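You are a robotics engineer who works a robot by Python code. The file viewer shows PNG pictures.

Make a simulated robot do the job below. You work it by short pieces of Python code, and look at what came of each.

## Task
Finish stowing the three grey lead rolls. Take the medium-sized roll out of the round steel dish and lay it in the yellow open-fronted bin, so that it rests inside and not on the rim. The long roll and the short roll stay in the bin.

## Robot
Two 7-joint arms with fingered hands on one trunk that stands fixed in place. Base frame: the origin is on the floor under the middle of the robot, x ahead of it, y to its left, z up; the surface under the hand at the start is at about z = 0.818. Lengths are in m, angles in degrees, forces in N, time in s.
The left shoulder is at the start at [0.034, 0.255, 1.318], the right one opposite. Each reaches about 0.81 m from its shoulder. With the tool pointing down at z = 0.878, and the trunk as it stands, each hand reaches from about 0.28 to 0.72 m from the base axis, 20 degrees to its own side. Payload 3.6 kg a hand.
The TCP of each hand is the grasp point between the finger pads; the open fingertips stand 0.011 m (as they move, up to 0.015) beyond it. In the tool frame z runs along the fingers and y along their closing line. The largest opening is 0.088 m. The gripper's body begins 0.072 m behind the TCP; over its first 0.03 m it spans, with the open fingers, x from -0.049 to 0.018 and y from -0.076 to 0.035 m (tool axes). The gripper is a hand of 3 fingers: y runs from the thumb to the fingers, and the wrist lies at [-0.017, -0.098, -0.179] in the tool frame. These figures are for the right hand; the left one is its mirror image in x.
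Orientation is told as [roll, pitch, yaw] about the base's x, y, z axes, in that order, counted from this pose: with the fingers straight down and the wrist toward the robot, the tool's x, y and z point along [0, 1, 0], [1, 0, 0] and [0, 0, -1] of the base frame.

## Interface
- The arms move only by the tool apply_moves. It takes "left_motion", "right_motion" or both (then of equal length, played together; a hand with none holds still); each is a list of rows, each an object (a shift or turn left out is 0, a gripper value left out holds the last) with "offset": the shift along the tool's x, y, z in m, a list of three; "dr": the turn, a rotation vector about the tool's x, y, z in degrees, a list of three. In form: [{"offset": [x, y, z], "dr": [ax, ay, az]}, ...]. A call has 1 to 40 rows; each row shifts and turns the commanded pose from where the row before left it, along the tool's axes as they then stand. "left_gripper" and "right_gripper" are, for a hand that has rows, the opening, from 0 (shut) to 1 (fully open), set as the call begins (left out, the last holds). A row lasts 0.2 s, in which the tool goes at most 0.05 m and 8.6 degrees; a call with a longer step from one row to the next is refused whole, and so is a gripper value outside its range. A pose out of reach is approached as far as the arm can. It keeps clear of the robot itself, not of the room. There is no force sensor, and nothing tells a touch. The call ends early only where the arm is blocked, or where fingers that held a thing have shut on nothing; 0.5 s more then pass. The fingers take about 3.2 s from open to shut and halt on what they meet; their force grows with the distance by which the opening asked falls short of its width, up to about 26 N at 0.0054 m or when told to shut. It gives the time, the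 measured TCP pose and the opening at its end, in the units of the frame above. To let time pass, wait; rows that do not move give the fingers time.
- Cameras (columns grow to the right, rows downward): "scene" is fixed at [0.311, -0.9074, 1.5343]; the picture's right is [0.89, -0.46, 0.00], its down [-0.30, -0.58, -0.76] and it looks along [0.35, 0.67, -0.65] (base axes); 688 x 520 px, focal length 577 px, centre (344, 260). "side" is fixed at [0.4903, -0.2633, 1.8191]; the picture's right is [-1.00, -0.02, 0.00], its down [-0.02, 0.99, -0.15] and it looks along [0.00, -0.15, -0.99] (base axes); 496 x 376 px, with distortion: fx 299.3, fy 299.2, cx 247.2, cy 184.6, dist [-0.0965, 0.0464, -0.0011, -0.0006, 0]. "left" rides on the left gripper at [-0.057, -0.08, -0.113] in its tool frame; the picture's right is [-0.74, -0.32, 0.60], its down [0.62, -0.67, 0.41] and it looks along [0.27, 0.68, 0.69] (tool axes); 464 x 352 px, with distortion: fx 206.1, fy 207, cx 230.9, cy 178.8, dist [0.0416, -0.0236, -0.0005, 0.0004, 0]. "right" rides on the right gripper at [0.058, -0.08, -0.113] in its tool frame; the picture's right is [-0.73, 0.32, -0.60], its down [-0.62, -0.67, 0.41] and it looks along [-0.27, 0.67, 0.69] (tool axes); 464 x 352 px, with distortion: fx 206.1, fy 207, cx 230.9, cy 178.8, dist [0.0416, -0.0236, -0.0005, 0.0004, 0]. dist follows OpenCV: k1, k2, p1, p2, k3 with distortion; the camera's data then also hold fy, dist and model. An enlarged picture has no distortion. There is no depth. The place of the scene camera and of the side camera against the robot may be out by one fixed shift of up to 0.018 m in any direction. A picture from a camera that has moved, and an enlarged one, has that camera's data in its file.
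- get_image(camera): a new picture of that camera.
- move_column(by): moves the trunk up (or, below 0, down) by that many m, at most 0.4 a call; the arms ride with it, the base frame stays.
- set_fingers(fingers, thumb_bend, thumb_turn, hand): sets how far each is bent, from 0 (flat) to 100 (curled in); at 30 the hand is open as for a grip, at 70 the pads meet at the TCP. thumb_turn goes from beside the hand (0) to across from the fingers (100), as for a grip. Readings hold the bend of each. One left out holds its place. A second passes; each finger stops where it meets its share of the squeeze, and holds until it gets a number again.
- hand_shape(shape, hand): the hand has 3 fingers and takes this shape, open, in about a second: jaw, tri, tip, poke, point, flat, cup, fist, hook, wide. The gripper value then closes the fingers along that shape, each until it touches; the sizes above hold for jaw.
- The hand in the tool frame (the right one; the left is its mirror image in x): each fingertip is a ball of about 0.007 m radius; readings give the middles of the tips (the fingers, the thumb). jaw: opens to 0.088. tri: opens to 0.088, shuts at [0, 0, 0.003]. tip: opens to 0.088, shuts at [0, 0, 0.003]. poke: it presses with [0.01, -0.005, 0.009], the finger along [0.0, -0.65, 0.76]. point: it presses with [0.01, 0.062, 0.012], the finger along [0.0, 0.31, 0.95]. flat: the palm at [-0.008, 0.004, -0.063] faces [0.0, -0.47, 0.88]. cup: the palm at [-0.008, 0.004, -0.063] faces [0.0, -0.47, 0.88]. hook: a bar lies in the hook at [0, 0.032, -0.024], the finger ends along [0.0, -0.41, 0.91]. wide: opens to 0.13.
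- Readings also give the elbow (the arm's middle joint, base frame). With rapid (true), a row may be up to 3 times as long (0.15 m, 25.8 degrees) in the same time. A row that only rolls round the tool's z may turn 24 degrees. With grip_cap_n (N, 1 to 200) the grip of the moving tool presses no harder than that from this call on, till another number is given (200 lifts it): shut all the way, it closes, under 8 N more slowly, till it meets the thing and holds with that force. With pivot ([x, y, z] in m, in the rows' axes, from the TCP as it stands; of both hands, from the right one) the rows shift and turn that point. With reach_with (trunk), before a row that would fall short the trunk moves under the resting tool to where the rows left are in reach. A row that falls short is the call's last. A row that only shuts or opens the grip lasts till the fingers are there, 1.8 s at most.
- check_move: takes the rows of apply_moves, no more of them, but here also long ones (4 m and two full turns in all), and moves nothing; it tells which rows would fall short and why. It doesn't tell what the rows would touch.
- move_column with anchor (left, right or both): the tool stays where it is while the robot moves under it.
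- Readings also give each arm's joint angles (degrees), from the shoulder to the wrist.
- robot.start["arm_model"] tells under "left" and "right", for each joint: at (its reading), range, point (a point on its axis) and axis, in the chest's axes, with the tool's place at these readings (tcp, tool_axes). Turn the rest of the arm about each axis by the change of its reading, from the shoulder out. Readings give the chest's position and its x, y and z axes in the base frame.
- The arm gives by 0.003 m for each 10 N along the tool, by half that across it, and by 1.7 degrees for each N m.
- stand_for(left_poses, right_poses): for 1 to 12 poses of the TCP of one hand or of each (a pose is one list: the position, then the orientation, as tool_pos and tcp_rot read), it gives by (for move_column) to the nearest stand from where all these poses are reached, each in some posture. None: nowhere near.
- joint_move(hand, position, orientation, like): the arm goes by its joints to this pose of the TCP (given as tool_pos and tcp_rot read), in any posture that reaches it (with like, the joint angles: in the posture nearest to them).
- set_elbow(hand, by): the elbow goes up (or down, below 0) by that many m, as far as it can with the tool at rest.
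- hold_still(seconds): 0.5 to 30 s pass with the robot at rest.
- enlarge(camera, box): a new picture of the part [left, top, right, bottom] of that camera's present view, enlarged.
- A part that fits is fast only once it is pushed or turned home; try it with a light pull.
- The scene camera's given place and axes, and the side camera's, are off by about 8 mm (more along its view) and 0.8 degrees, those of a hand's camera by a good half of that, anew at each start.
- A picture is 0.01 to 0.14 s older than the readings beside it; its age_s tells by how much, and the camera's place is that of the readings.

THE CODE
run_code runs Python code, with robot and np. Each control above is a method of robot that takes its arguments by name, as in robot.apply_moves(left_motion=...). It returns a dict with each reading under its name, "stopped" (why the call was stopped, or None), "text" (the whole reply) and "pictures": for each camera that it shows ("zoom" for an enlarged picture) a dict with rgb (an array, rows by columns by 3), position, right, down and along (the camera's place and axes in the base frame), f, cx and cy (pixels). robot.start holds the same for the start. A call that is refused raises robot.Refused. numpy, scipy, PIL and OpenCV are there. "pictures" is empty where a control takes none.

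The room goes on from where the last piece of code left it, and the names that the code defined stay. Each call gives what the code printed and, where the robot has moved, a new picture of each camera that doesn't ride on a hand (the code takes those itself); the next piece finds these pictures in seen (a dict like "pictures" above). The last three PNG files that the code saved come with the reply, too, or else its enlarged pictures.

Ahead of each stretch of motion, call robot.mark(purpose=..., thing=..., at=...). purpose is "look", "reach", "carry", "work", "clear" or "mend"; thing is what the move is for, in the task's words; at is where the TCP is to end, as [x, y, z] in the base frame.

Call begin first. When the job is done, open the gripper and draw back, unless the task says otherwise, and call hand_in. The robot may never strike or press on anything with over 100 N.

Request:
begin()

```text
The code runs in /workdir/runs/start0.
t: 0.0
left_tool_pos: [0.4692, -0.0837, 1.2265]
left_tcp_rot: [0.1, 0.1, 0.1]
left_opening: 0.0878
left_shape: jaw
left_bend: [30.0, 30.0, 97.0]
left_fingertips: [[-0.0105, 0.0505, 0.003], [0.0096, 0.0511, 0.0025], [0.0006, -0.0503, 0.001]]
left_joint angles: [78.3, -9.1, -58.1, 88.1, 31.1, -114.4, 67.7]
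left_elbow: [0.3333, 0.1773, 1.2641]
right_tool_pos: [0.3462, -0.485, 1.1698]
right_tcp_rot: [0.2, 0.0, 0.1]
right_opening: 0.0876
right_shape: jaw
right_bend: [30.0, 30.0, 97.0]
right_fingertips: [[0.0096, 0.0509, 0.0028], [-0.0104, 0.0507, 0.0031], [-0.0001, -0.0514, 0.0013]]
right_joint angles: [0.7, 146.5, -41.1, 126.0, 44.1, 6.8, 85.3]
right_elbow: [0.0615, -0.4428, 1.5658]
trunk travel left (down, up): [-0.46, 0.297]
chest position: [0.0178, -0.0022, 1.316]
chest axes: [[0.9992, -0.0001, -0.0388], [0.0002, 1.0, 0.0015], [0.0388, -0.0015, 0.9992]]
at 0 s; pictures: scene, side
```

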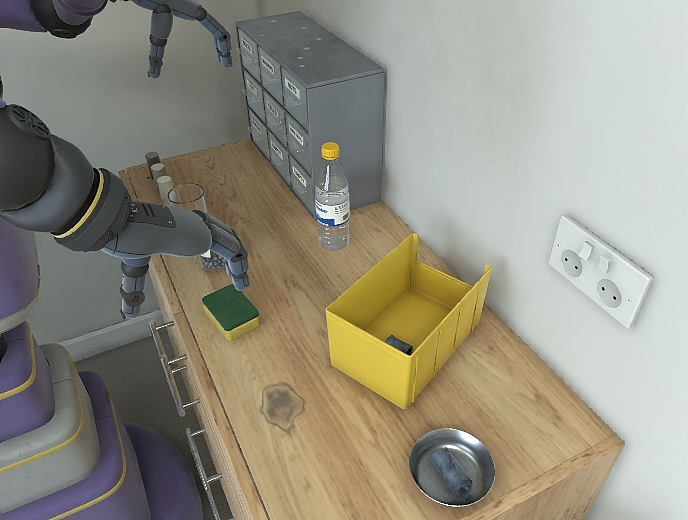

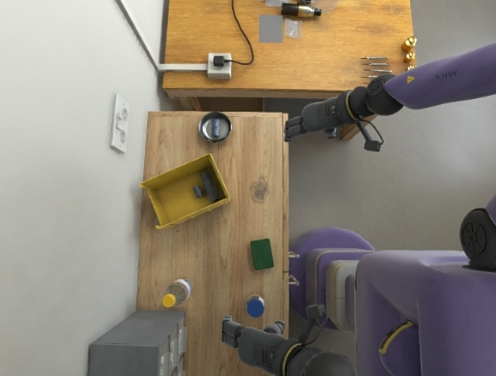

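```python
from PIL import Image
print(robot.start.keys())
for k,v in robot.start['pictures'].items():
    print(k,{a:b for a,b in v.items() if a!='rgb'})
print(robot.start['arm_model'])
z1=robot.enlarge(camera='scene',box=[395,410,515,520])['pictures']['zoom']
z2=robot.enlarge(camera='side',box=[185,100,245,155])['pictures']['zoom']
z3=robot.enlarge(camera='side',box=[130,140,240,240])['pictures']['zoom']
for i,z in enumerate([z1,z2,z3]):
    print({a:b for a,b in z.items() if a!='rgb'},z['rgb'].shape)
    Image.fromarray(z['rgb']).save(f'z{i}.png')
```

```text
dict_keys(['stopped', 'text', 't', 'left_tool_pos', 'left_tcp_rot', 'left_opening', 'left_shape', 'left_bend', 'left_fingertips', 'left_joint angles', 'left_elbow', 'right_tool_pos', 'right_tcp_rot', 'right_opening', 'right_shape', 'right_bend', 'right_fingertips', 'right_joint angles', 'right_elbow', 'trunk travel left (down, up)', 'chest position', 'chest axes', 'pictures', 'arm_model'])
scene {'position': array([ 0.311 , -0.9074,  1.5343]), 'right': array([ 0.8864, -0.4629,  0.    ]), 'down': array([-0.3006, -0.5756, -0.7605]), 'along': array([ 0.352 ,  0.6741, -0.6494]), 'f': 576.6, 'cx': 344.0, 'cy': 260.0, 'age_s': 0.085}
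right {'position': array([ 0.2669, -0.4272,  1.2822]), 'right': array([ 0.3185, -0.7349,  0.5988]), 'down': array([-0.6649, -0.6235, -0.4114]), 'along': array([ 0.6756, -0.2671, -0.6872]), 'f': 206.1, 'cx': 230.9, 'cy': 178.8, 'fy': 207.0, 'dist': array([ 0.0416, -0.0236, -0.0005,  0.0004,  0.    ]), 'model': 'radial', 'age_s': 0.109}
left {'position': array([ 0.3899, -0.1399,  1.3395]), 'right': array([-0.3191, -0.7344, -0.599 ]), 'down': array([-0.6664,  0.6233, -0.4091]), 'along': array([ 0.6738,  0.2686, -0.6883]), 'f': 206.1, 'cx': 230.9, 'cy': 178.8, 'fy': 207.0, 'dist': array([ 0.0416, -0.0236, -0.0005,  0.0004,  0.    ]), 'model': 'radial', 'age_s': 0.09}
side {'position': array([ 0.4903, -0.2633,  1.8191]), 'right': array([-0.9999, -0.0157,  0.    ]), 'down': array([-0.0155,  0.9891, -0.1464]), 'along': array([ 0.0023, -0.1464, -0.9892]), 'f': 299.3, 'cx': 247.2, 'cy': 184.6, 'fy': 299.2, 'dist': array([-0.0965,  0.0464, -0.0011, -0.0006,  0.    ]), 'model': 'radial', 'age_s': 0.096}
{'left': {'at': [78.29, -9.08, -58.07, 88.11, 31.1, -114.36, 67.72], 'range': [[-66.0, 170.0], [-23.0, 147.0], [-147.0, 147.0], [2.0, 144.0], [-164.0, 164.0], [-115.0, 115.0], [-172.0, 172.0]], 'point': [[0.0169, 0.1885, 0.0005], [0.0169, 0.2566, 0.0004], [0.1074, 0.2417, -0.0181], [0.3179, 0.1828, -0.0454], [0.3468, 0.1014, -0.002], [0.3481, -0.0636, 0.1036], [0.3829, -0.0636, 0.061]], 'axis': [[-0.0001, -1.0, 0.0015], [0.2006, 0.0014, 0.9797], [-0.9674, 0.1582, 0.1979], [-0.2521, -0.5234, -0.814], [-0.0067, 0.8421, -0.5394], [-0.7157, -0.3807, -0.5855], [-0.6334, 0.0007, 0.7738]], 'slides': [False, False, False, False, False, False, False], 'tcp': [0.453, -0.0805, -0.0712], 'tool_axes': [[-0.0009, 1.0, -0.0016], [0.9992, 0.001, 0.0402], [0.0402, -0.0016, -0.9992]]}, 'right': {'at':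 [0.7, 146.53, -41.07, 125.99, 44.09, 6.85, 85.25], 'range': [[-66.0, 170.0], [-23.0, 147.0], [-147.0, 147.0], [2.0, 144.0], [-164.0, 164.0], [-115.0, 115.0], [-172.0, 172.0]], 'point': [[0.0168, -0.1846, 0.001], [0.0168, -0.2527, 0.0011], [0.0157, -0.3042, 0.0793], [0.0352, -0.4404, 0.2514], [0.1051, -0.4739, 0.1937], [0.2268, -0.4975, 0.0421], [0.2617, -0.4976, -0.0005]], 'axis': [[-0.0001, -1.0, 0.0015], [-0.9999, 0.0, -0.0146], [-0.0122, -0.5503, 0.8349], [0.6509, 0.6294, 0.4244], [0.6213, -0.1205, -0.7742], [0.771, -0.082, 0.6315], [0.6336, -0.0017, -0.7737]], 'slides': [False, False, False, False, False, False, False], 'tcp': [0.3318, -0.4811, -0.1328], 'tool_axes': [[0.0005, 1.0, -0.0018], [0.9992, -0.0004, 0.0404], [0.0404, -0.0018, -0.9992]]}}
{'position': array([ 0.311 , -0.9074,  1.5343]), 'right': array([ 0.8864, -0.4629,  0.    ]), 'down': array([-0.3006, -0.5756, -0.7605]), 'along': array([ 0.352 ,  0.6741, -0.6494]), 'f': 2725.9, 'cx': -180.7, 'cy': -709.1, 'age_s': 0.085} (520, 688, 3)
{'position': array([ 0.4903, -0.2633,  1.8191]), 'right': array([-0.9999, -0.0157,  0.    ]), 'down': array([-0.0155,  0.9891, -0.1464]), 'along': array([ 0.0023, -0.1464, -0.9892]), 'f': 2010.4, 'cx': 466.5, 'cy': 574.3, 'age_s': 0.096} (375, 496, 3)
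{'position': array([ 0.4903, -0.2633,  1.8191]), 'right': array([-0.9999, -0.0157,  0.    ]), 'down': array([-0.0155,  0.9891, -0.1464]), 'along': array([ 0.0023, -0.1464, -0.9892]), 'f': 1104.0, 'cx': 481.1, 'cy': 166.8, 'age_s': 0.096} (375, 496, 3)
at 0 s; pictures: z0.png, z1.png, z2.png
```

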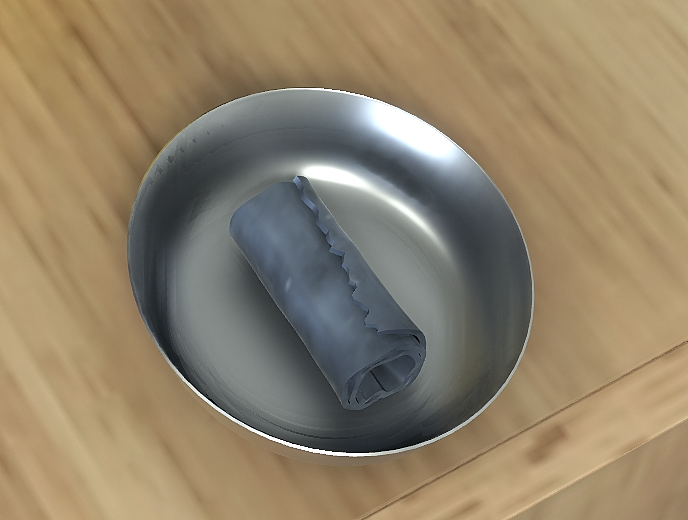

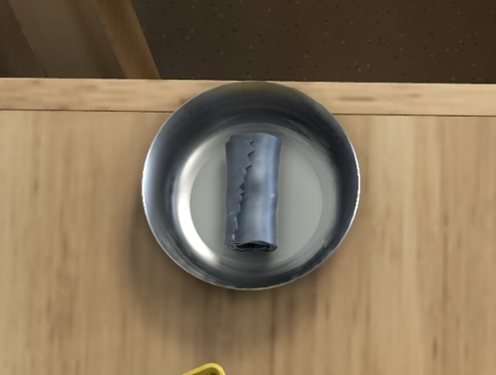

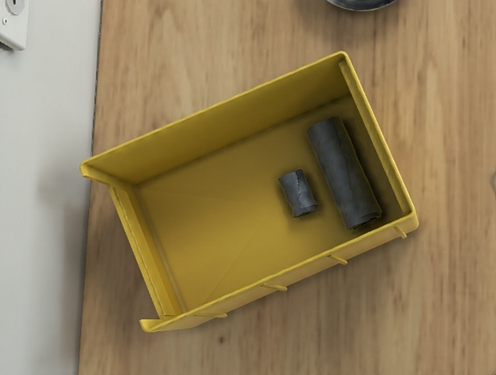

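```python
z4=robot.enlarge(camera='scene',box=[305,220,515,420])['pictures']['zoom']
Image.fromarray(z4['rgb']).save('z4.png')
print({a:b for a,b in z4.items() if a!='rgb'})
r=robot.get_image(camera='right')['pictures']['right']
Image.fromarray(r['rgb']).resize((928,704),Image.LANCZOS).save('r.png')
import cv2
def ray(c,u,v):
    if 'dist' in c:
        K=np.array([[c['f'],0,c['cx']],[0,c.get('fy',c['f']),c['cy']],[0,0,1]])
        x,y=cv2.undistortPoints(np.array([[[u,v]]],float),K,np.array(c['dist']))[0,0]
    else:
        x=(u-c['cx'])/c['f'];y=(v-c['cy'])/c['f']
    d=c['along']+x*c['right']+y*c['down']
    return np.array(c['position']),d/np.linalg.norm(d)
def onz(c,u,v,z):
    o,d=ray(c,u,v);return o+d*(z-o[2])/d[2]
def tri(*obs):
    A=np.zeros((3,3));b=np.zeros(3);R=[ray(*o) for o in obs]
    for o,d in R:
        M=np.eye(3)-np.outer(d,d);A+=M;b+=M@o
    p=np.linalg.solve(A,b)
    return p,[np.linalg.norm(np.cross(p-o,d)) for o,d in R]
def proj(c,p):
    q=np.array(p)-c['position'];z=q@c['along'];x=q@c['right']/z;y=q@c['down']/z
    if 'dist' in c:
        k1,k2,p1,p2,k3=c['dist'];r2=x*x+y*y;s=1+k1*r2+k2*r2*r2
        x,y=x*s+2*p1*x*y+p2*(r2+2*x*x),y*s+p1*(r2+2*y*y)+2*p2*x*y
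    return np.array([c['cx']+c['f']*x,c['cy']+c.get('fy',c['f'])*y])
np.set_printoptions(precision=4,suppress=True)
print('dish rim centre',tri((z1,330,271),(z2,251,185)))
print('roll centre',tri((z1,325,290),(z2,252,191)))
S=robot.start['pictures']
print('table corner',tri((S['scene'],625,441),(S['side'],148,112)))
```

```text
{'position': array([ 0.311 , -0.9074,  1.5343]), 'right': array([ 0.8864, -0.4629,  0.    ]), 'down': array([-0.3006, -0.5756, -0.7605]), 'along': array([ 0.352 ,  0.6741, -0.6494]), 'f': 1499.3, 'cx': 172.4, 'cy': 104.0, 'age_s': 0.085}
dish rim centre (array([ 0.6148, -0.6141,  0.8293]), [np.float64(0.009407605529464073), np.float64(0.009407605529464054)])
roll centre (array([ 0.615 , -0.6142,  0.8192]), [np.float64(0.009006994989507118), np.float64(0.009006994989506948)])
table corner (array([ 0.8676, -0.6821,  0.8   ]), [np.float64(0.012180535652599639), np.float64(0.012180535652599437)])
at 0 s; pictures: z4.png, r.png
```

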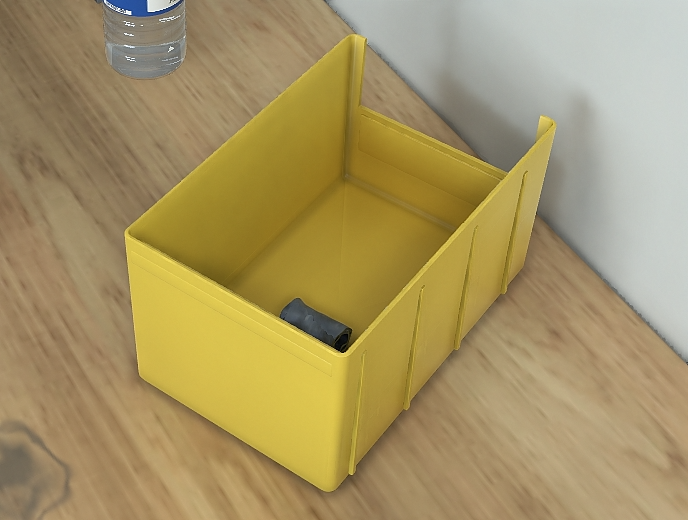

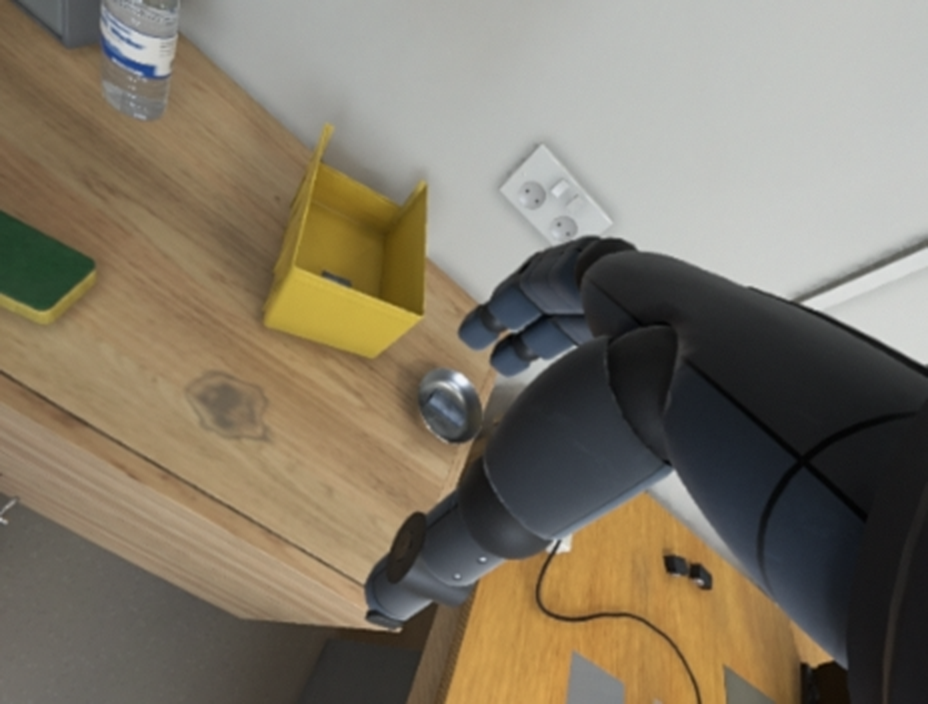

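```python
zr1=robot.enlarge(camera='right',box=[190,172,270,232])['pictures']['zoom']
zr2=robot.enlarge(camera='right',box=[90,55,260,185])['pictures']['zoom']
l=robot.get_image(camera='left')['pictures']['left']
def sv(z,n,s=2):
    im=Image.fromarray(z['rgb']);im.resize((im.width*s,im.height*s),Image.LANCZOS).save(n)
    print(n,{a:b for a,b in z.items() if a!='rgb'},z['rgb'].shape)
sv(zr1,'a.png');sv(zr2,'b.png');sv(l,'c.png')
```

```text
a.png {'position': array([ 0.2669, -0.4272,  1.2822]), 'right': array([ 0.3185, -0.7349,  0.5988]), 'down': array([-0.6649, -0.6235, -0.4114]), 'along': array([ 0.6756, -0.2671, -0.6872]), 'f': 1197.3, 'cx': 237.0, 'cy': 43.2, 'age_s': 0.109} (354, 464, 3)
b.png {'position': array([ 0.2669, -0.4272,  1.2822]), 'right': array([ 0.3185, -0.7349,  0.5988]), 'down': array([-0.6649, -0.6235, -0.4114]), 'along': array([ 0.6756, -0.2671, -0.6872]), 'f': 568.8, 'cx': 383.6, 'cy': 336.5, 'age_s': 0.109} (354, 464, 3)
c.png {'position': array([ 0.3899, -0.1399,  1.3395]), 'right': array([-0.3191, -0.7344, -0.599 ]), 'down': array([-0.6664,  0.6233, -0.4091]), 'along': array([ 0.6738,  0.2686, -0.6883]), 'f': 206.1, 'cx': 230.9, 'cy': 178.8, 'fy': 207.0, 'dist': array([ 0.0416, -0.0236, -0.0005,  0.0004,  0.    ]), 'model': 'radial', 'age_s': 0.09} (352, 464, 3)
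at 0 s; pictures: a.png, b.png, c.png
```

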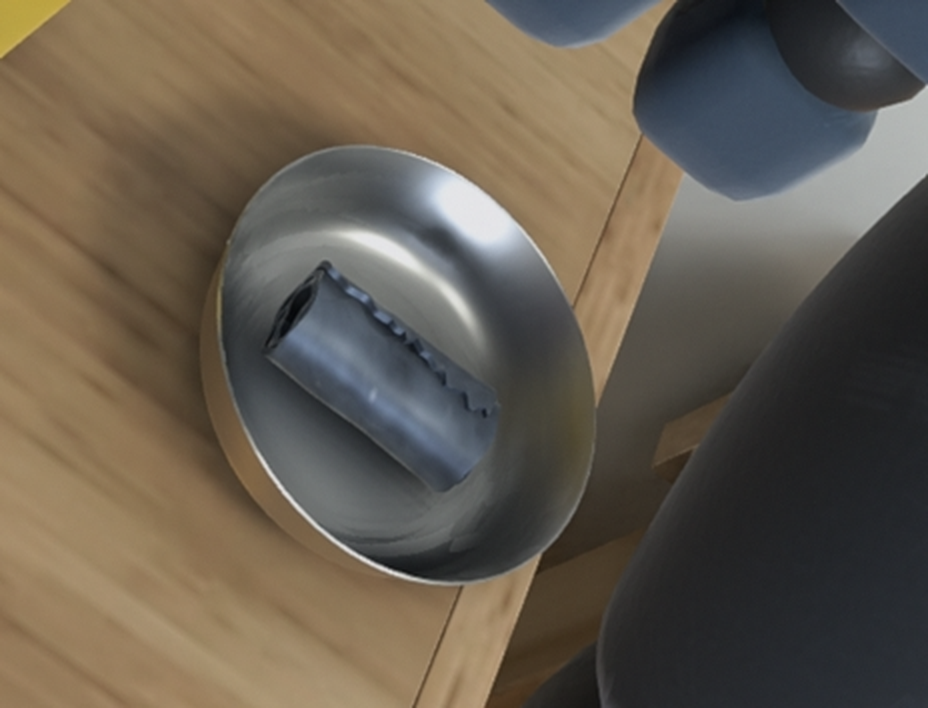

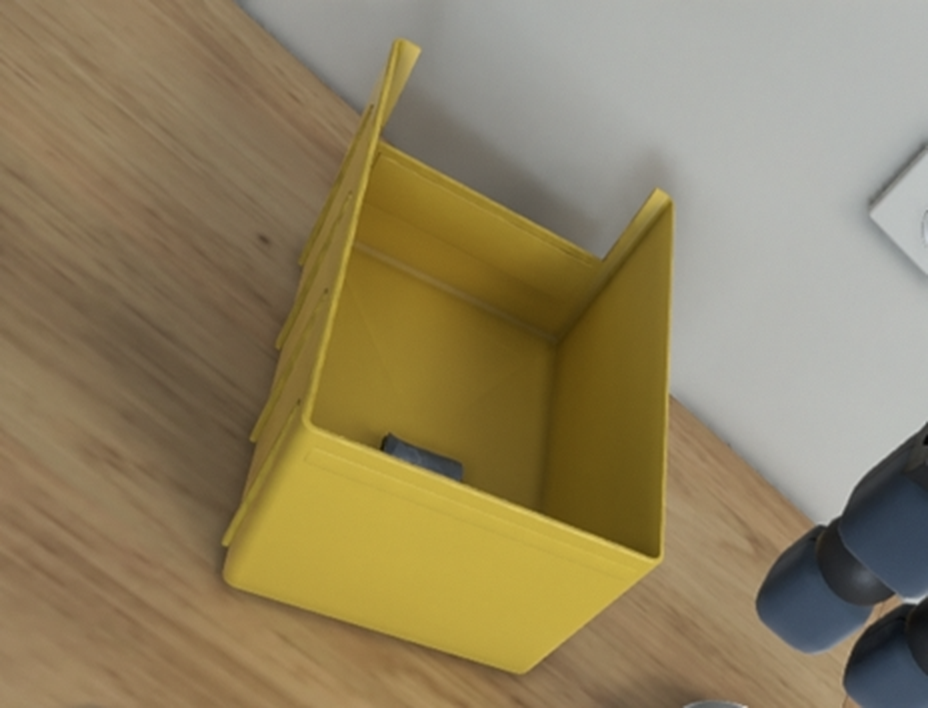

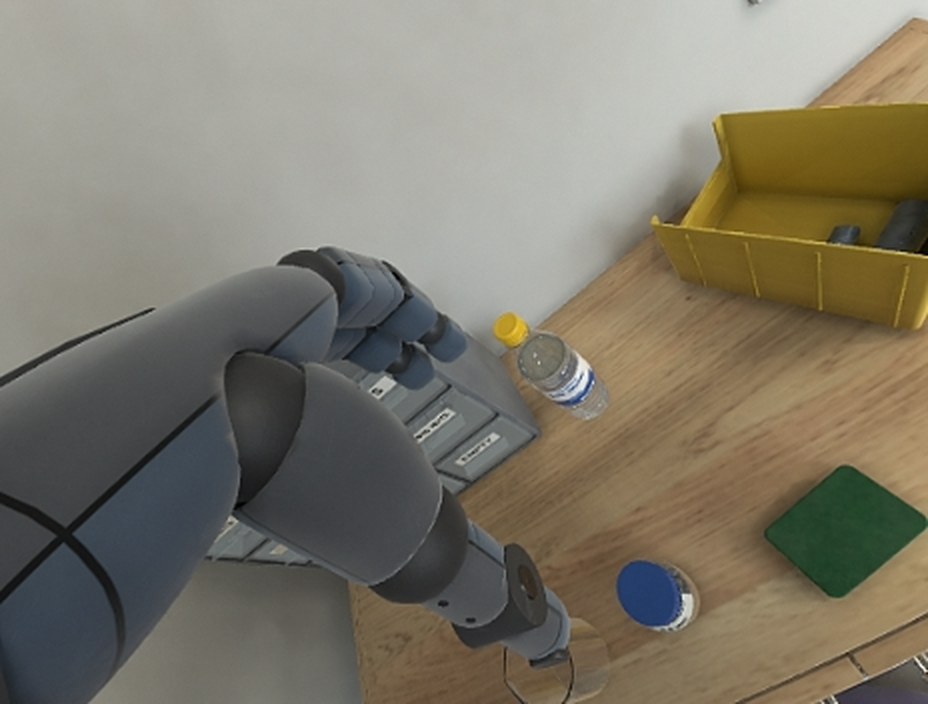

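```python
from scipy.optimize import least_squares
from scipy.spatial.transform import Rotation as Rot
def adj(c,p):
    c=dict(c);R=Rot.from_rotvec(p[3:]).as_matrix()
    c['position']=c['position']+p[:3]
    for k in('right','down','along'):c[k]=R@c[k]
    return c
sc,sd=S['scene'],S['side']
pts={
'A':[('scene',z4,127,233),('side',z3,416,222),('right',zr2,153,212)],
'B':[('scene',z4,346,358),('side',z3,344,52),('right',zr2,330.5,280.5)],
'C':[('scene',z4,355,35),('side',z3,144,331),('right',zr2,198.5,20),('left',l,327,112)],
'D':[('scene',z4,555,122),('side',z3,81,164),('right',zr2,336,99.5),('left',l,360,57)],
'A0':[('scene',z4,140,378),('right',zr2,113.5,291),('left',l,459,164.5)],
'B0':[('scene',z4,331,492),('right',zr2,262,336.5)],
'cap':[('scene',sc,330,147),('side',sd,169,301),('left',l,254.5,163)],
'tc':[('scene',sc,625,441),('side',sd,148,112),('left',l,457.5,9)],
'peak':[('scene',z1,300,177),('right',zr1,163,131)],
}
rim={'scene':(z1,[(305,88),(127,245),(352,455),(533,300),(200,119),(450,140),(200,397),(480,411)]),
'side':(z2,[(250,81),(142,187),(252,290),(360,185)]),
'right':(zr1,[(180,72.5),(109.5,158),(225,291.5),(298,212),(145,250),(271,276)])}
names=list(pts);cams=['scene','side','right','left']
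def res(x):
    P={c:x[6*i:6*i+6] for i,c in enumerate(cams)}
    out=[]
    for c in cams:
        s=1 if c in('scene','side') else .55
        out+=list(P[c][:3]/(.008*s))+list(P[c][3:]/np.radians(.6*s))
    X=x[24:24+3*len(names)].reshape(-1,3)
    for n,p in zip(names,X):
        for c,cam,u,v in pts[n]:
            sig=max(.7,cam['f']*.0015)
            out+=list((proj(adj(cam,P[c]),p)-[u,v])/sig)
        if n in('A0','B0','tc'): out.append((p[2]-.818)/.003)
    cx,cy,cz,rr=x[-4:]
    for c,(cam,L) in rim.items():
        for u,v in L:
            q=onz(adj(cam,P[c]),u,v,cz);out.append((np.hypot(q[0]-cx,q[1]-cy)-rr)/.0007)
    return np.array(out)
x0=np.r_[np.zeros(24),np.concatenate([tri(*[o[1:] for o in pts[n]])[0] for n in names]),.61,-.61,.84,.055]
sol=least_squares(res,x0);x=sol.x
print(sol.cost)
P={c:x[6*i:6*i+6] for i,c in enumerate(cams)}
for c in cams:print(c,P[c][:3],np.degrees(P[c][3:]))
X=dict(zip(names,x[24:-4].reshape(-1,3)))
for n in names:print(n,X[n])
print('rim',x[-4:], np.sqrt(np.diag(np.linalg.inv(sol.jac.T@sol.jac)))[-4:])
z2a=adj(z2,P['side']);z3a=adj(z3,P['side']);z1a=adj(z1,P['scene']);zr1a=adj(zr1,P['right'])
for uv in[(226,136),(281,136),(224,247),(277,248)]:print(onz(z2a,*uv,.833))
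print(tri((z1a,325,290),(z2a,252,191),(zr1a,192,188)))
print('end -y',tri((z1a,383,378),(z2a,254,136)))
print('end +y',tri((zr1a,148,155),(z2a,251,246)))
print('in bin');
for uv in[(278,176),(303,169),(318,208),(294,217),(307,127),(340,117),(382,217),(349,229),(133,186),(183,310),(352,95)]:print(uv,onz(z3a,*uv,.83))
```

```text
19.418792448196637
scene [-0.0057 -0.0011  0.0042] [0.6983 0.7009 0.8337]
side [ 0.0018 -0.0061  0.0043] [-0.0618  0.3888  0.0372]
right [-0.0037  0.0014 -0.0032] [-0.012   0.1615 -0.3307]
left [ 0.0048  0.0008 -0.0031] [ 0.0904 -0.2397  0.3262]
A [ 0.5417 -0.3594  0.9393]
B [ 0.6028 -0.4939  0.9411]
C [ 0.7516 -0.2641  0.9393]
D [ 0.8107 -0.397   0.9427]
A0 [ 0.545  -0.3633  0.8181]
B0 [ 0.604  -0.4898  0.8187]
cap [ 0.6852 -0.08    1.0319]
tc [ 0.8474 -0.6763  0.8189]
peak [ 0.6101 -0.5817  0.8444]
rim [ 0.599  -0.6103  0.8516  0.0548] [0.0039 0.0037 0.0022 0.0004]
[ 0.6152 -0.6429  0.833 ]
[ 0.5869 -0.6434  0.833 ]
[ 0.6142 -0.5837  0.833 ]
[ 0.5872 -0.5837  0.833 ]
(array([ 0.5997, -0.6111,  0.8375]), [np.float64(0.0005939413323347404), np.float64(0.0011168135055916021), np.float64(0.000596697871205876)])
end -y (array([ 0.5989, -0.6402,  0.8393]), [np.float64(0.0012941605379191187), np.float64(0.0012941605379190645)])
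end +y (array([ 0.6002, -0.5836,  0.8353]), [np.float64(0.0001134250347845311), np.float64(0.00011342503478458062)])
in bin
(278, 176) [ 0.6719 -0.4059  0.83  ]
(303, 169) [ 0.6495 -0.4127  0.83  ]
(318, 208) [ 0.6345 -0.3773  0.83  ]
(294, 217) [ 0.6559 -0.3688  0.83  ]
(307, 127) [ 0.6474 -0.4515  0.83  ]
(340, 117) [ 0.6176 -0.4614  0.83  ]
(382, 217) [ 0.5765 -0.3702  0.83  ]
(349, 229) [ 0.6059 -0.3588  0.83  ]
(133, 186) [ 0.8026 -0.3945  0.83  ]
(183, 310) [ 0.7512 -0.284   0.83  ]
(352, 95) [ 0.6073 -0.4821  0.83  ]
at 0 s; pictures: none, as the robot has not moved
```

```python
for pit in(0,10,-10,-20):
  for poses in ([[.6,-.612,.833,0,pit,0]],[[.72,-.365,.835,0,pit,24]],[[.6,-.612,.833,0,pit,0],[.6,-.612,1.0,0,pit,0],[.72,-.365,1.0,0,pit,24],[.72,-.365,.835,0,pit,24]]):
    print(pit,len(poses),robot.stand_for(right_poses=poses)['text'])
h1=robot.enlarge(camera='side',box=[275,65,415,170])['pictures']['zoom']
h2=robot.enlarge(camera='scene',box=[0,100,290,340])['pictures']['zoom']
h3=robot.enlarge(camera='side',box=[210,270,350,376])['pictures']['zoom']
sv(h1,'a.png');sv(h2,'b.png');sv(h3,'c.png')
print(proj(adj(h1,P['side']),S['right']['position'])*2)
```

```text
0 1 by: -0.4
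0 1 by: -0.4
0 4 by: -0.4
10 1 by: -0.4
10 1 by: -0.4
10 4 by: None
-10 1 by: -0.4
-10 1 by: -0.4
-10 4 by: -0.4
-20 1 by: -0.4
-20 1 by: -0.4
-20 4 by: -0.4
a.png {'position': array([ 0.4903, -0.2633,  1.8191]), 'right': array([-0.9999, -0.0157,  0.    ]), 'down': array([-0.0155,  0.9891, -0.1464]), 'along': array([ 0.0023, -0.1464, -0.9892]), 'f': 1013.7, 'cx': -94.4, 'cy': 422.4, 'age_s': 0.096} (375, 496, 3)
b.png {'position': array([ 0.311 , -0.9074,  1.5343]), 'right': array([ 0.8864, -0.4629,  0.    ]), 'down': array([-0.3006, -0.5756, -0.7605]), 'along': array([ 0.352 ,  0.6741, -0.6494]), 'f': 1249.4, 'cx': 745.3, 'cy': 346.7, 'age_s': 0.085} (520, 688, 3)
c.png {'position': array([ 0.4903, -0.2633,  1.8191]), 'right': array([-0.9999, -0.0157,  0.    ]), 'down': array([-0.0155,  0.9891, -0.1464]), 'along': array([ 0.0023, -0.1464, -0.9892]), 'f': 986.9, 'cx': 134.3, 'cy': -284.6, 'age_s': 0.096} (375, 496, 3)
[623.1955 582.3836]
at 0 s; pictures: scene, side, a.png, b.png, c.png
```

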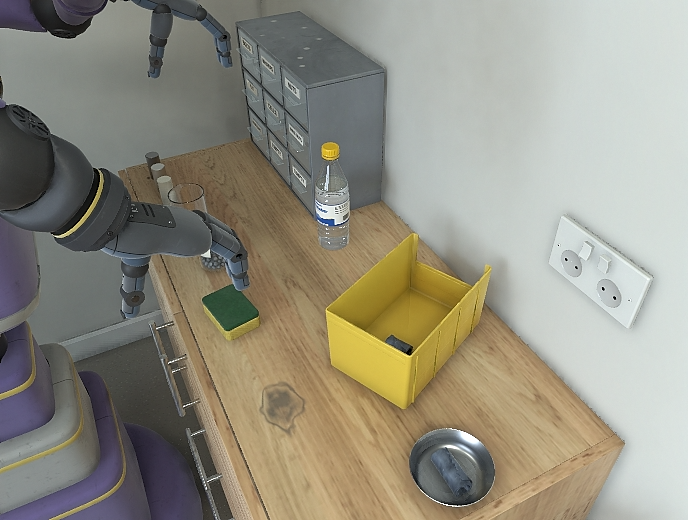

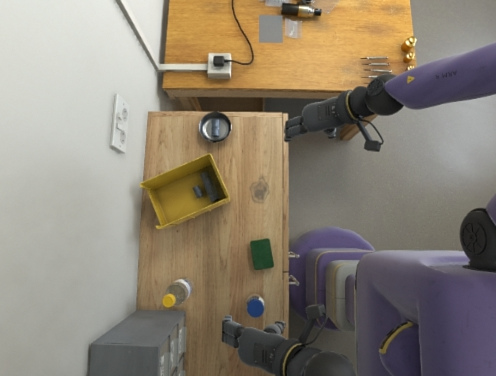

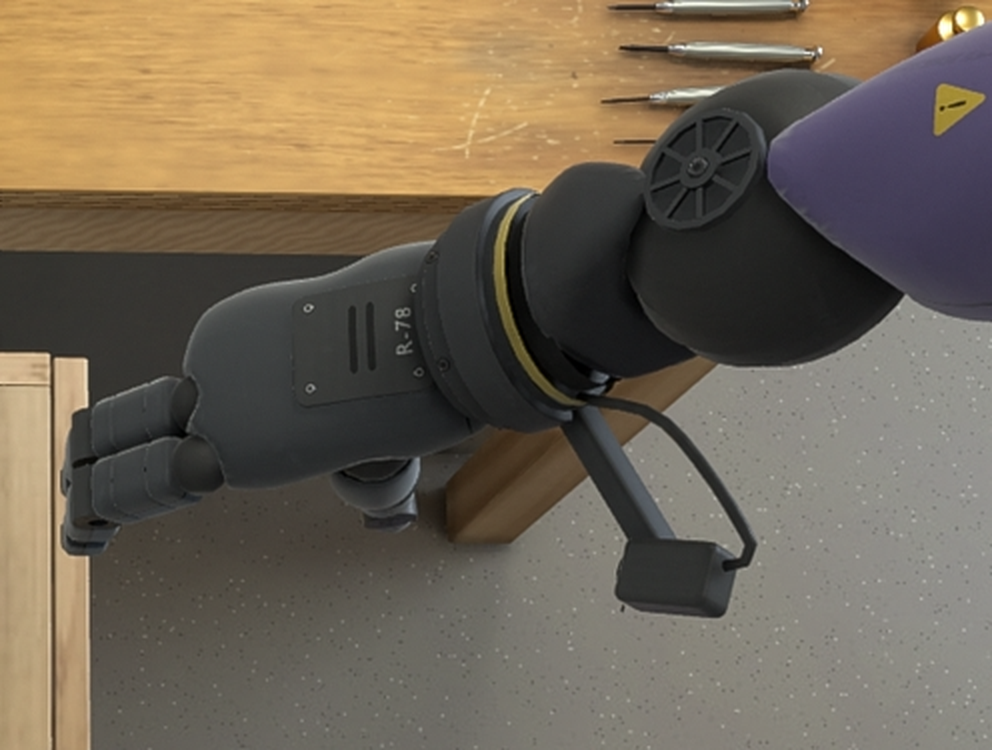

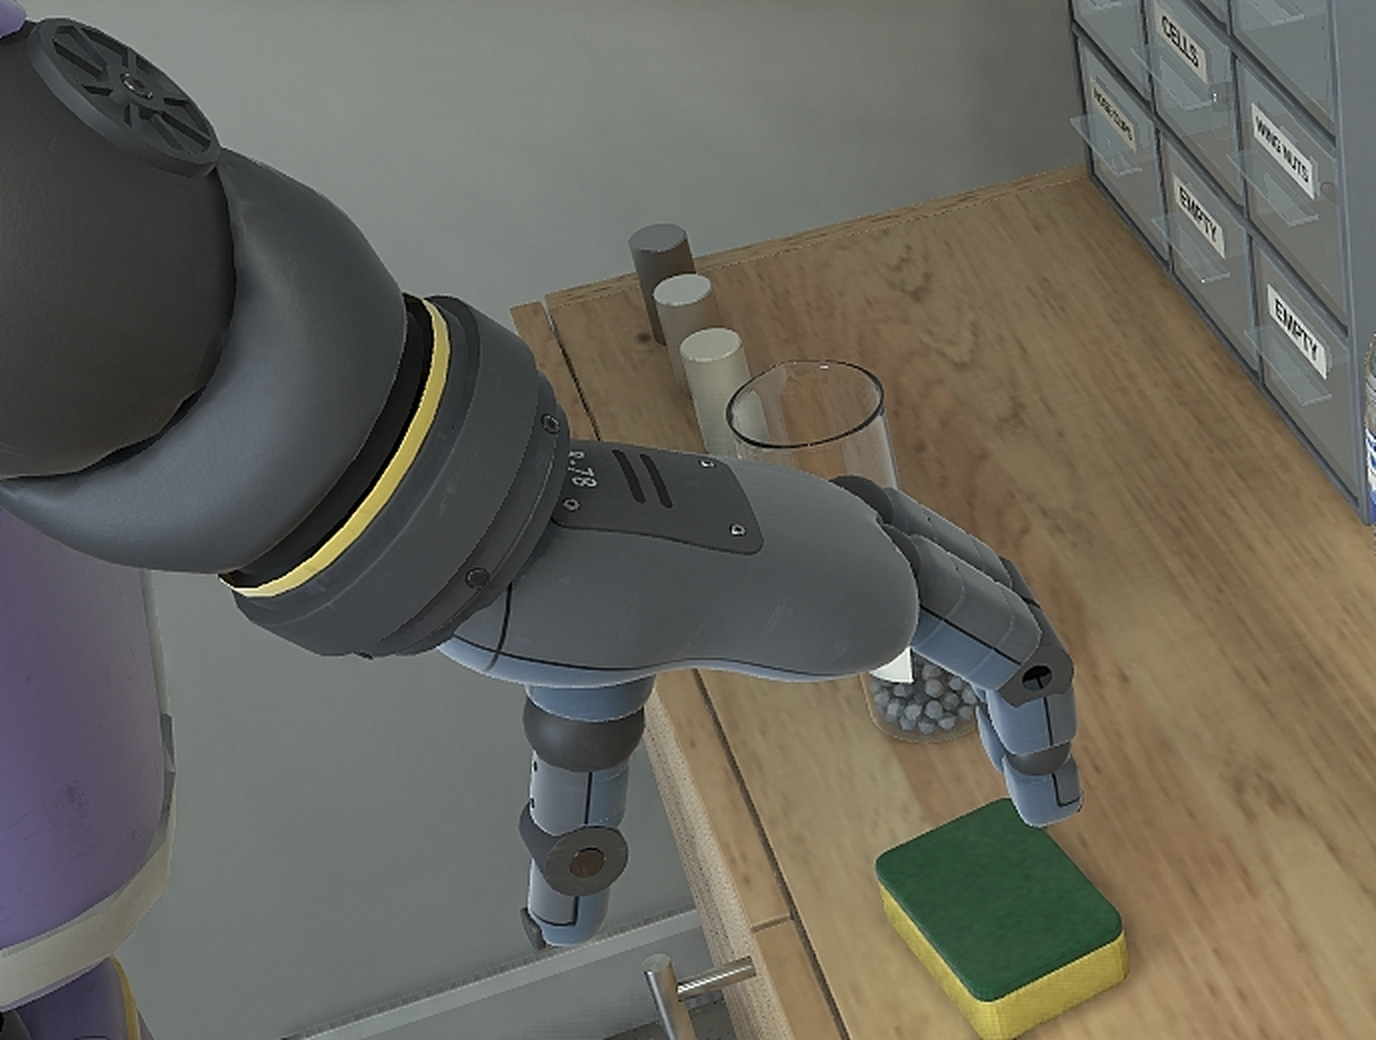

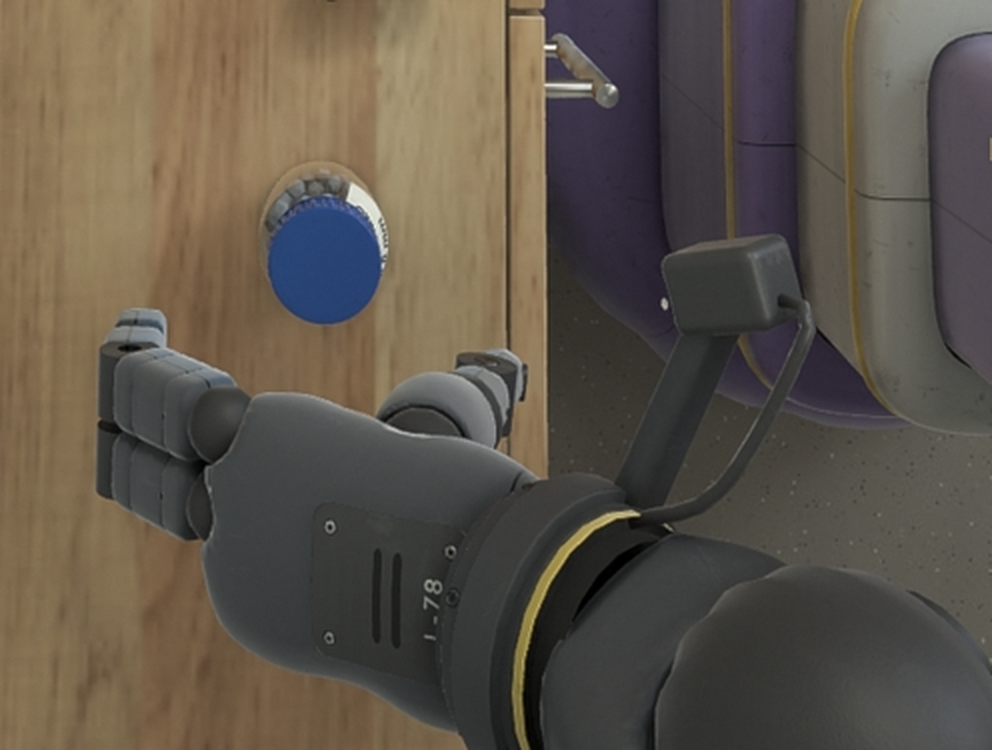

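```python
R0=np.array([[0,1,0],[1,0,0],[0,0,-1]],float).T
def Rof(rpy): return Rot.from_euler('xyz',rpy,degrees=True).as_matrix()@R0
def row(p0,Ra,p1,Rb):
    return {'offset':[float(a) for a in Ra.T@(np.array(p1)-p0)],'dr':[float(a) for a in Rot.from_matrix(Ra.T@Rb).as_rotvec(degrees=True)]}
p0=np.array(robot.start['right_tool_pos']);Ra=Rof(robot.start['right_tcp_rot'])
for tgt in ([.6,-.612,.833,0,0,0],[.6,-.612,.833,0,-15,0],[.72,-.365,.835,0,0,24],[.6,-.612,1.0,0,0,0]):
    print(tgt,robot.check_move(right_motion=[row(p0,Ra,tgt[:3],Rof(tgt[3:]))])['text'])
for xx in np.arange(.56,.86,.02):
    print(round(xx,2),[robot.stand_for(right_poses=[[float(xx),-.24,zz,0,0,0]])['text'] for zz in(.835,1.0)])
la=adj(l,P['left']);sda=adj(sd,P['side']);sca=adj(sc,P['scene'])
print('jar lid',tri((la,324,297),(adj(h3,P['side']),162.5,131)))
print('glass',tri((la,269,336),(adj(h2,P['scene']),403,202)))
```

```text
[0.6, -0.612, 0.833, 0, 0, 0] right hand would fall short: row 1 (row 1: joint 1 at its end (1 is at the shoulder); short by 0.172 m and 0.0 degrees; the last pose is in reach with the trunk moved by -0.25 m; with reach_with the robot looks for a place from which the rows are in reach)
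right fingertips at the last pose, as now bent (base frame): [[0.65, -0.602, 0.831], [0.65, -0.622, 0.831], [0.548, -0.612, 0.833]]
[0.6, -0.612, 0.833, 0, -15, 0] right hand would fall short: row 1 (row 1: joint 1 at its end (1 is at the shoulder); short by 0.19 m and 7.0 degrees; the last pose is in reach with the trunk moved by -0.2 m; with reach_with the robot looks for a place from which the rows are in reach)
right fingertips at the last pose, as now bent (base frame): [[0.649, -0.602, 0.845], [0.649, -0.622, 0.845], [0.55, -0.612, 0.82]]
[0.72, -0.365, 0.835, 0, 0, 24] right hand would fall short: row 1 (row 1: joint 1, 2 at its end (1 is at the shoulder); short by 0.224 m and 11.0 degrees; the last pose is in reach with the trunk moved by -0.3 m; with reach_with the robot looks for a place from which the rows are in reach)
right fingertips at the last pose, as now bent (base frame): [[0.762, -0.335, 0.832], [0.77, -0.354, 0.833], [0.673, -0.386, 0.835]]
[0.6, -0.612, 1.0, 0, 0, 0] right hand would fall short: row 1 (row 1: joint 1 at its end (1 is at the shoulder); short by 0.06 m and 0.0 degrees; the last pose is in reach with the trunk moved by -0.05 m; with reach_with the robot looks for a place from which the rows are in reach)
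right fingertips at the last pose, as now bent (base frame): [[0.65, -0.602, 0.998], [0.65, -0.622, 0.998], [0.548, -0.611, 1.0]]
0.56 ['by: -0.1', 'by: 0.0']
0.58 ['by: -0.1', 'by: 0.0']
0.6 ['by: -0.2', 'by: -0.1']
0.62 ['by: -0.2', 'by: -0.1']
0.64 ['by: -0.2', 'by: -0.2']
0.66 ['by: -0.3', 'by: -0.2']
0.68 ['by: -0.3', 'by: -0.3']
0.7 ['by: -0.3', 'by: -0.3']
0.72 ['by: -0.4', 'by: -0.3']
0.74 ['by: -0.4', 'by: -0.3']
0.76 ['by: -0.4', 'by: -0.3']
0.78 ['by: -0.4', 'by: None']
0.8 ['by: -0.4', 'by: None']
0.82 ['by: -0.4', 'by: None']
0.84 ['by: None', 'by: None']
jar lid (array([ 0.4562, -0.0271,  0.8811]), [np.float64(0.0015822253480284854), np.float64(0.0015822253480284863)])
glass (array([0.4446, 0.0972, 0.9047]), [np.float64(0.0034526507990643683), np.float64(0.0034526507990644256)])
at 0 s; pictures: scene, side
```

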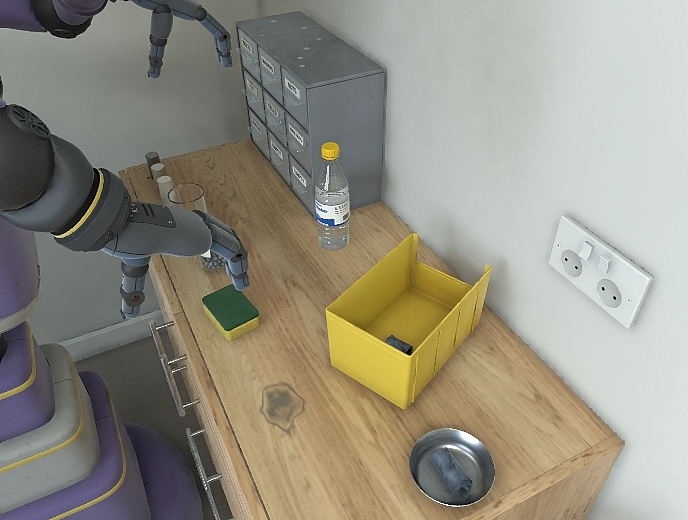

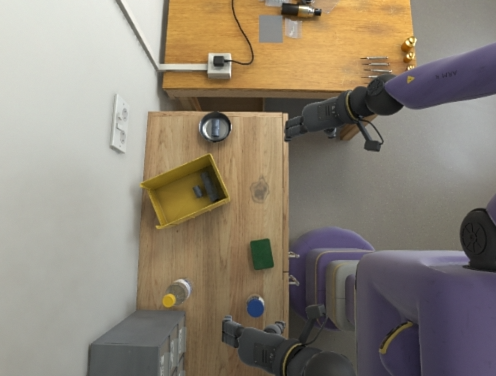

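```python
AM=robot.start['arm_model']
def fk(h,q,ch=None):
    m=AM[h];R=np.eye(3);t=np.zeros(3);J=[]
    for i in range(7):
        a=np.array(m['axis'][i]);a=a/np.linalg.norm(a);p=np.array(m['point'][i])
        J.append(R@p+t)
        Ri=Rot.from_rotvec(a*np.radians(q[i]-m['at'][i])).as_matrix()
        t=R@(p-Ri@p)+t;R=R@Ri
    p=R@np.array(m['tcp'])+t;Rt=R@np.array(m['tool_axes']).T
    cp,cR=ch
    return cp+cR@p,cR@Rt,[cp+cR@j for j in J]
def chest(s):return np.array(s['chest position']),np.array(s['chest axes']).T
ch0=chest(robot.start)
print(fk('right',AM['right']['at'],ch0)[:2],fk('left',AM['left']['at'],ch0)[:2])
def ik(h,p,R,ch,q0,w=1e-3):
    lo,hi=np.array(AM[h]['range']).T
    def f(q):
        a,b,_=fk(h,q,ch)
        return np.r_[(a-p)*100,Rot.from_matrix(b.T@R).as_rotvec()*30,(q-q0)*w]
    s=least_squares(f,np.clip(q0,lo+.1,hi-.1),bounds=(lo,hi))
    return s.x,np.linalg.norm(s.fun[:6])
q=np.array(AM['left']['at'])
for dz in np.arange(0,.31,.03):
    ch=(ch0[0]-[0,0,dz],ch0[1])
    q,e=ik('left',np.array(robot.start['left_tool_pos']),Rof([0,0,0]),ch,q);print('L',round(dz,2),q.round(0),round(e,3),fk('left',q,ch)[2][3])
q=np.array(AM['right']['at'])
for dz in np.arange(0,.31,.03):
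    ch=(ch0[0]-[0,0,dz],ch0[1])
    q,e=ik('right',p0,Rof([0,0,0]),ch,q);print('R',round(dz,2),q.round(0),round(e,3),fk('right',q,ch)[2][3])
q=np.array(AM['right']['at']);q[3]=2;J=fk('right',q,ch0)[2];print(np.linalg.norm(J[5]-J[1]))
for e in(10,20,30,40):
    q[3]=e;J=fk('right',q,ch0)[2];print(e,np.linalg.norm(J[5]-J[1]))
```

```text
(array([ 0.3441, -0.4831,  1.1697]), array([[ 0.0006,  1.    ,  0.0016],
       [ 1.    , -0.0006, -0.0003],
       [-0.0003,  0.0016, -1.    ]])) (array([ 0.4677, -0.0826,  1.2272]), array([[-0.0008,  1.    ,  0.0014],
       [ 1.    ,  0.0008, -0.0001],
       [-0.0001,  0.0014, -1.    ]]))
L 0.0 [  78.   -9.  -58.   88.   31. -114.   68.] 0.0 [0.3336 0.1799 1.2589]
L 0.03 [  83.  -10.  -57.   85.   35. -115.   68.] 0.0 [0.3367 0.1774 1.2541]
L 0.06 [  89.  -10.  -57.   83.   40. -115.   68.] 0.0 [0.3384 0.1773 1.2536]
L 0.09 [  94.  -10.  -56.   80.   44. -115.   68.] 0.0 [0.3369 0.1755 1.251 ]
L 0.12 [  99.  -11.  -56.   75.   46. -115.   67.] 0.0 [0.3327 0.172  1.2467]
L 0.15 [ 103.  -12.  -54.   71.   49. -115.   65.] 0.0 [0.3261 0.1668 1.2408]
L 0.18 [ 108.  -13.  -53.   65.   49. -115.   62.] 0.0 [0.317  0.1596 1.2336]
L 0.21 [ 113.  -15.  -51.   58.   50. -114.   58.] 0.0 [0.3046 0.1511 1.2271]
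L 0.24 [ 118.  -17.  -50.   49.   51. -113.   54.] 0.0 [0.2877 0.1404 1.2215]
L 0.27 [ 125.  -21.  -49.   37.   52. -111.   48.] 0.0 [0.2625 0.1245 1.2175]
L 0.3 [141. -23. -89.  19.  97. -99.  42.] 0.441 [0.2153 0.1056 1.2245]
R 0.0 [  0. 147. -41. 125.  44.   7.  85.] 0.0 [ 0.0657 -0.4424  1.5653]
R 0.03 [  6. 147. -40. 124.  -1.  11. 132.] 0.002 [ 0.0386 -0.4405  1.5386]
R 0.06 [ 12. 147. -38. 123. -20.  17. 151.] 0.0 [ 0.0149 -0.4399  1.5083]
R 0.09 [ 16. 147. -36. 121. -27.  23. 159.] 0.0 [-0.0036 -0.4391  1.4767]
R 0.12 [ 19. 147. -33. 118. -29.  30. 162.] 0.0 [-0.0171 -0.4382  1.445 ]
R 0.15 [ 22. 147. -30. 114. -30.  36. 165.] 0.0 [-0.0262 -0.4371  1.4137]
R 0.18 [ 23. 147. -27. 111. -30.  42. 166.] 0.0 [-0.0313 -0.4359  1.3833]
R 0.21 [ 23. 147. -24. 106. -30.  48. 167.] 0.0 [-0.0331 -0.4347  1.3537]
R 0.24 [ 23. 147. -20. 101. -29.  54. 167.] 0.0 [-0.0318 -0.4333  1.325 ]
R 0.27 [ 22. 147. -17.  96. -29.  59. 168.] 0.0 [-0.0277 -0.4319  1.2971]
R 0.3 [ 21. 147. -13.  90. -28.  65. 168.] 0.0 [-0.0208 -0.4304  1.2697]
0.6009167156663956
10 0.6027947467909394
20 0.6010191761248984
30 0.5946766704983407
40 0.5838157365250799
at 0 s; pictures: none, as the robot has not moved
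```

```python
robot.mark(purpose='reach',thing='medium-sized lead roll',at=[0.600,-0.612,0.835])
s=robot.move_column(by=-0.15);print(s['text'])
```

```text
t: 2.4
left_tool_pos: [0.4685, -0.0832, 1.0778]
left_tcp_rot: [0.1, 0.0, 0.1]
left_opening: 0.0878
left_shape: jaw
left_bend: [30.0, 30.0, 97.0]
left_fingertips: [[-0.0105, 0.0505, 0.003], [0.0096, 0.0511, 0.0025], [0.0006, -0.0503, 0.001]]
left_joint angles: [87.8, -6.5, -64.1, 94.7, 40.5, -115.7, 78.0]
left_elbow: [0.3732, 0.1941, 1.1332]
right_tool_pos: [0.3453, -0.4844, 1.0194]
right_tcp_rot: [0.2, 0.0, 0.1]
right_opening: 0.0876
right_shape: jaw
right_bend: [30.0, 30.0, 97.0]
right_fingertips: [[0.0096, 0.0509, 0.0028], [-0.0104, 0.0507, 0.0031], [-0.0001, -0.0514, 0.0013]]
right_joint angles: [12.8, 146.9, -47.4, 130.4, 35.3, 6.7, 89.5]
right_elbow: [0.0614, -0.4459, 1.4173]
trunk travel left (down, up): [-0.31, 0.447]
chest position: [0.0495, -0.0026, 1.1677]
chest axes: [[0.9923, 0.0002, -0.1239], [0.0, 1.0, 0.0015], [0.1239, -0.0015, 0.9923]]
at 2 s; pictures: scene, side
```

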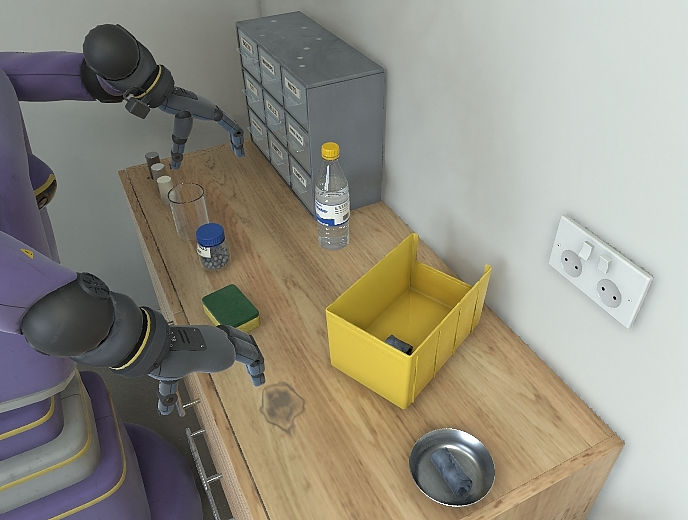

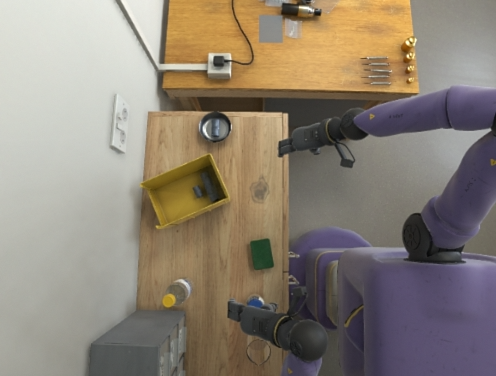

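```python
p0=np.array(s['right_tool_pos']);Ra=Rof(s['right_tcp_rot'])
for tgt in ([.6,-.612,.833,0,0,0],[.6,-.612,1.0,0,0,0],[.68,-.38,.835,0,0,24],[.70,-.37,.835,0,0,24],[.72,-.365,.835,0,0,24],[.74,-.365,.835,0,0,24],[.76,-.365,.835,0,0,24],[.78,-.365,.835,0,0,24],[.8,-.365,.835,0,0,24],[.72,-.365,1.0,0,0,24],[.72,-.365,.835,0,12,24],[.72,-.365,.98,0,12,24]):
    t=robot.check_move(right_motion=[row(p0,Ra,tgt[:3],Rof(tgt[3:]))])['text'];print(tgt,t.split('\n')[0][28:].split('; with reach_with')[0])
zr3=robot.enlarge(camera='right',box=[200,95,330,195])['pictures']['zoom']
r=robot.get_image(camera='right')['pictures']['right']
sv(r,'a.png');sv(zr3,'b.png')
```

```text
[0.6, -0.612, 0.833, 0, 0, 0]  row 1 (row 1: joint 1 at its end (1 is at the shoulder); short by 0.035 m and 0.0 degrees; another posture of the arm reaches the last pose
[0.6, -0.612, 1.0, 0, 0, 0] 
[0.68, -0.38, 0.835, 0, 0, 24]  row 1 (row 1: joint 1, 2 at its end (1 is at the shoulder); short by 0.045 m and 3.0 degrees; another posture of the arm reaches the last pose
[0.7, -0.37, 0.835, 0, 0, 24]  row 1 (row 1: joint 1, 2 at its end (1 is at the shoulder); short by 0.062 m and 4.0 degrees; another posture of the arm reaches the last pose
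[0.72, -0.365, 0.835, 0, 0, 24]  row 1 (row 1: joint 1, 2 at its end (1 is at the shoulder); short by 0.078 m and 5.0 degrees; the last pose is in reach with the trunk moved by -0.15 m
[0.74, -0.365, 0.835, 0, 0, 24]  row 1 (row 1: joint 1, 2 at its end (1 is at the shoulder); short by 0.095 m and 5.0 degrees; the last pose is in reach with the trunk moved by -0.15 m
[0.76, -0.365, 0.835, 0, 0, 24]  row 1 (row 1: joint 1, 2 at its end (1 is at the shoulder); short by 0.112 m and 6.0 degrees; the last pose is in reach with the trunk moved by -0.2 m
[0.78, -0.365, 0.835, 0, 0, 24]  row 1 (row 1: joint 1, 2 at its end (1 is at the shoulder); short by 0.13 m and 7.0 degrees; the last pose is in reach with the trunk moved by -0.15 m
[0.8, -0.365, 0.835, 0, 0, 24]  row 1 (row 1: joint 1, 2 at its end (1 is at the shoulder); short by 0.147 m and 7.0 degrees; the last pose is in reach with the trunk moved by -0.2 m
[0.72, -0.365, 1.0, 0, 0, 24]  row 1 (row 1: joint 1, 2 at its end (1 is at the shoulder); short by 0.017 m and 1.0 degrees; another posture of the arm reaches the last pose
[0.72, -0.365, 0.835, 0, 12, 24]  row 1 (row 1: joint 1, 2 at its end (1 is at the shoulder); short by 0.094 m and 6.0 degrees; the last pose is in reach with the trunk moved by -0.2 m
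[0.72, -0.365, 0.98, 0, 12, 24]  row 1 (row 1: joint 1, 2 at its end (1 is at the shoulder); short by 0.048 m and 3.0 degrees; the last pose is in reach with the trunk moved by -0.1 m
a.png {'position': array([ 0.267 , -0.4271,  1.1337]), 'right': array([ 0.3184, -0.7359,  0.5976]), 'down': array([-0.6654, -0.6225, -0.412 ]), 'along': array([ 0.6753, -0.2665, -0.6878]), 'f': 206.1, 'cx': 230.9, 'cy': 178.8, 'fy': 207.0, 'dist': array([ 0.0416, -0.0236, -0.0005,  0.0004,  0.    ]), 'model': 'radial', 'age_s': 0.082} (352, 464, 3)
b.png {'position': array([ 0.267 , -0.4271,  1.1337]), 'right': array([ 0.3184, -0.7359,  0.5976]), 'down': array([-0.6654, -0.6225, -0.412 ]), 'along': array([ 0.6753, -0.2665, -0.6878]), 'f': 738.0, 'cx': 111.2, 'cy': 296.6, 'age_s': 0.082} (354, 464, 3)
at 2 s; pictures: scene, side, a.png, b.png
```

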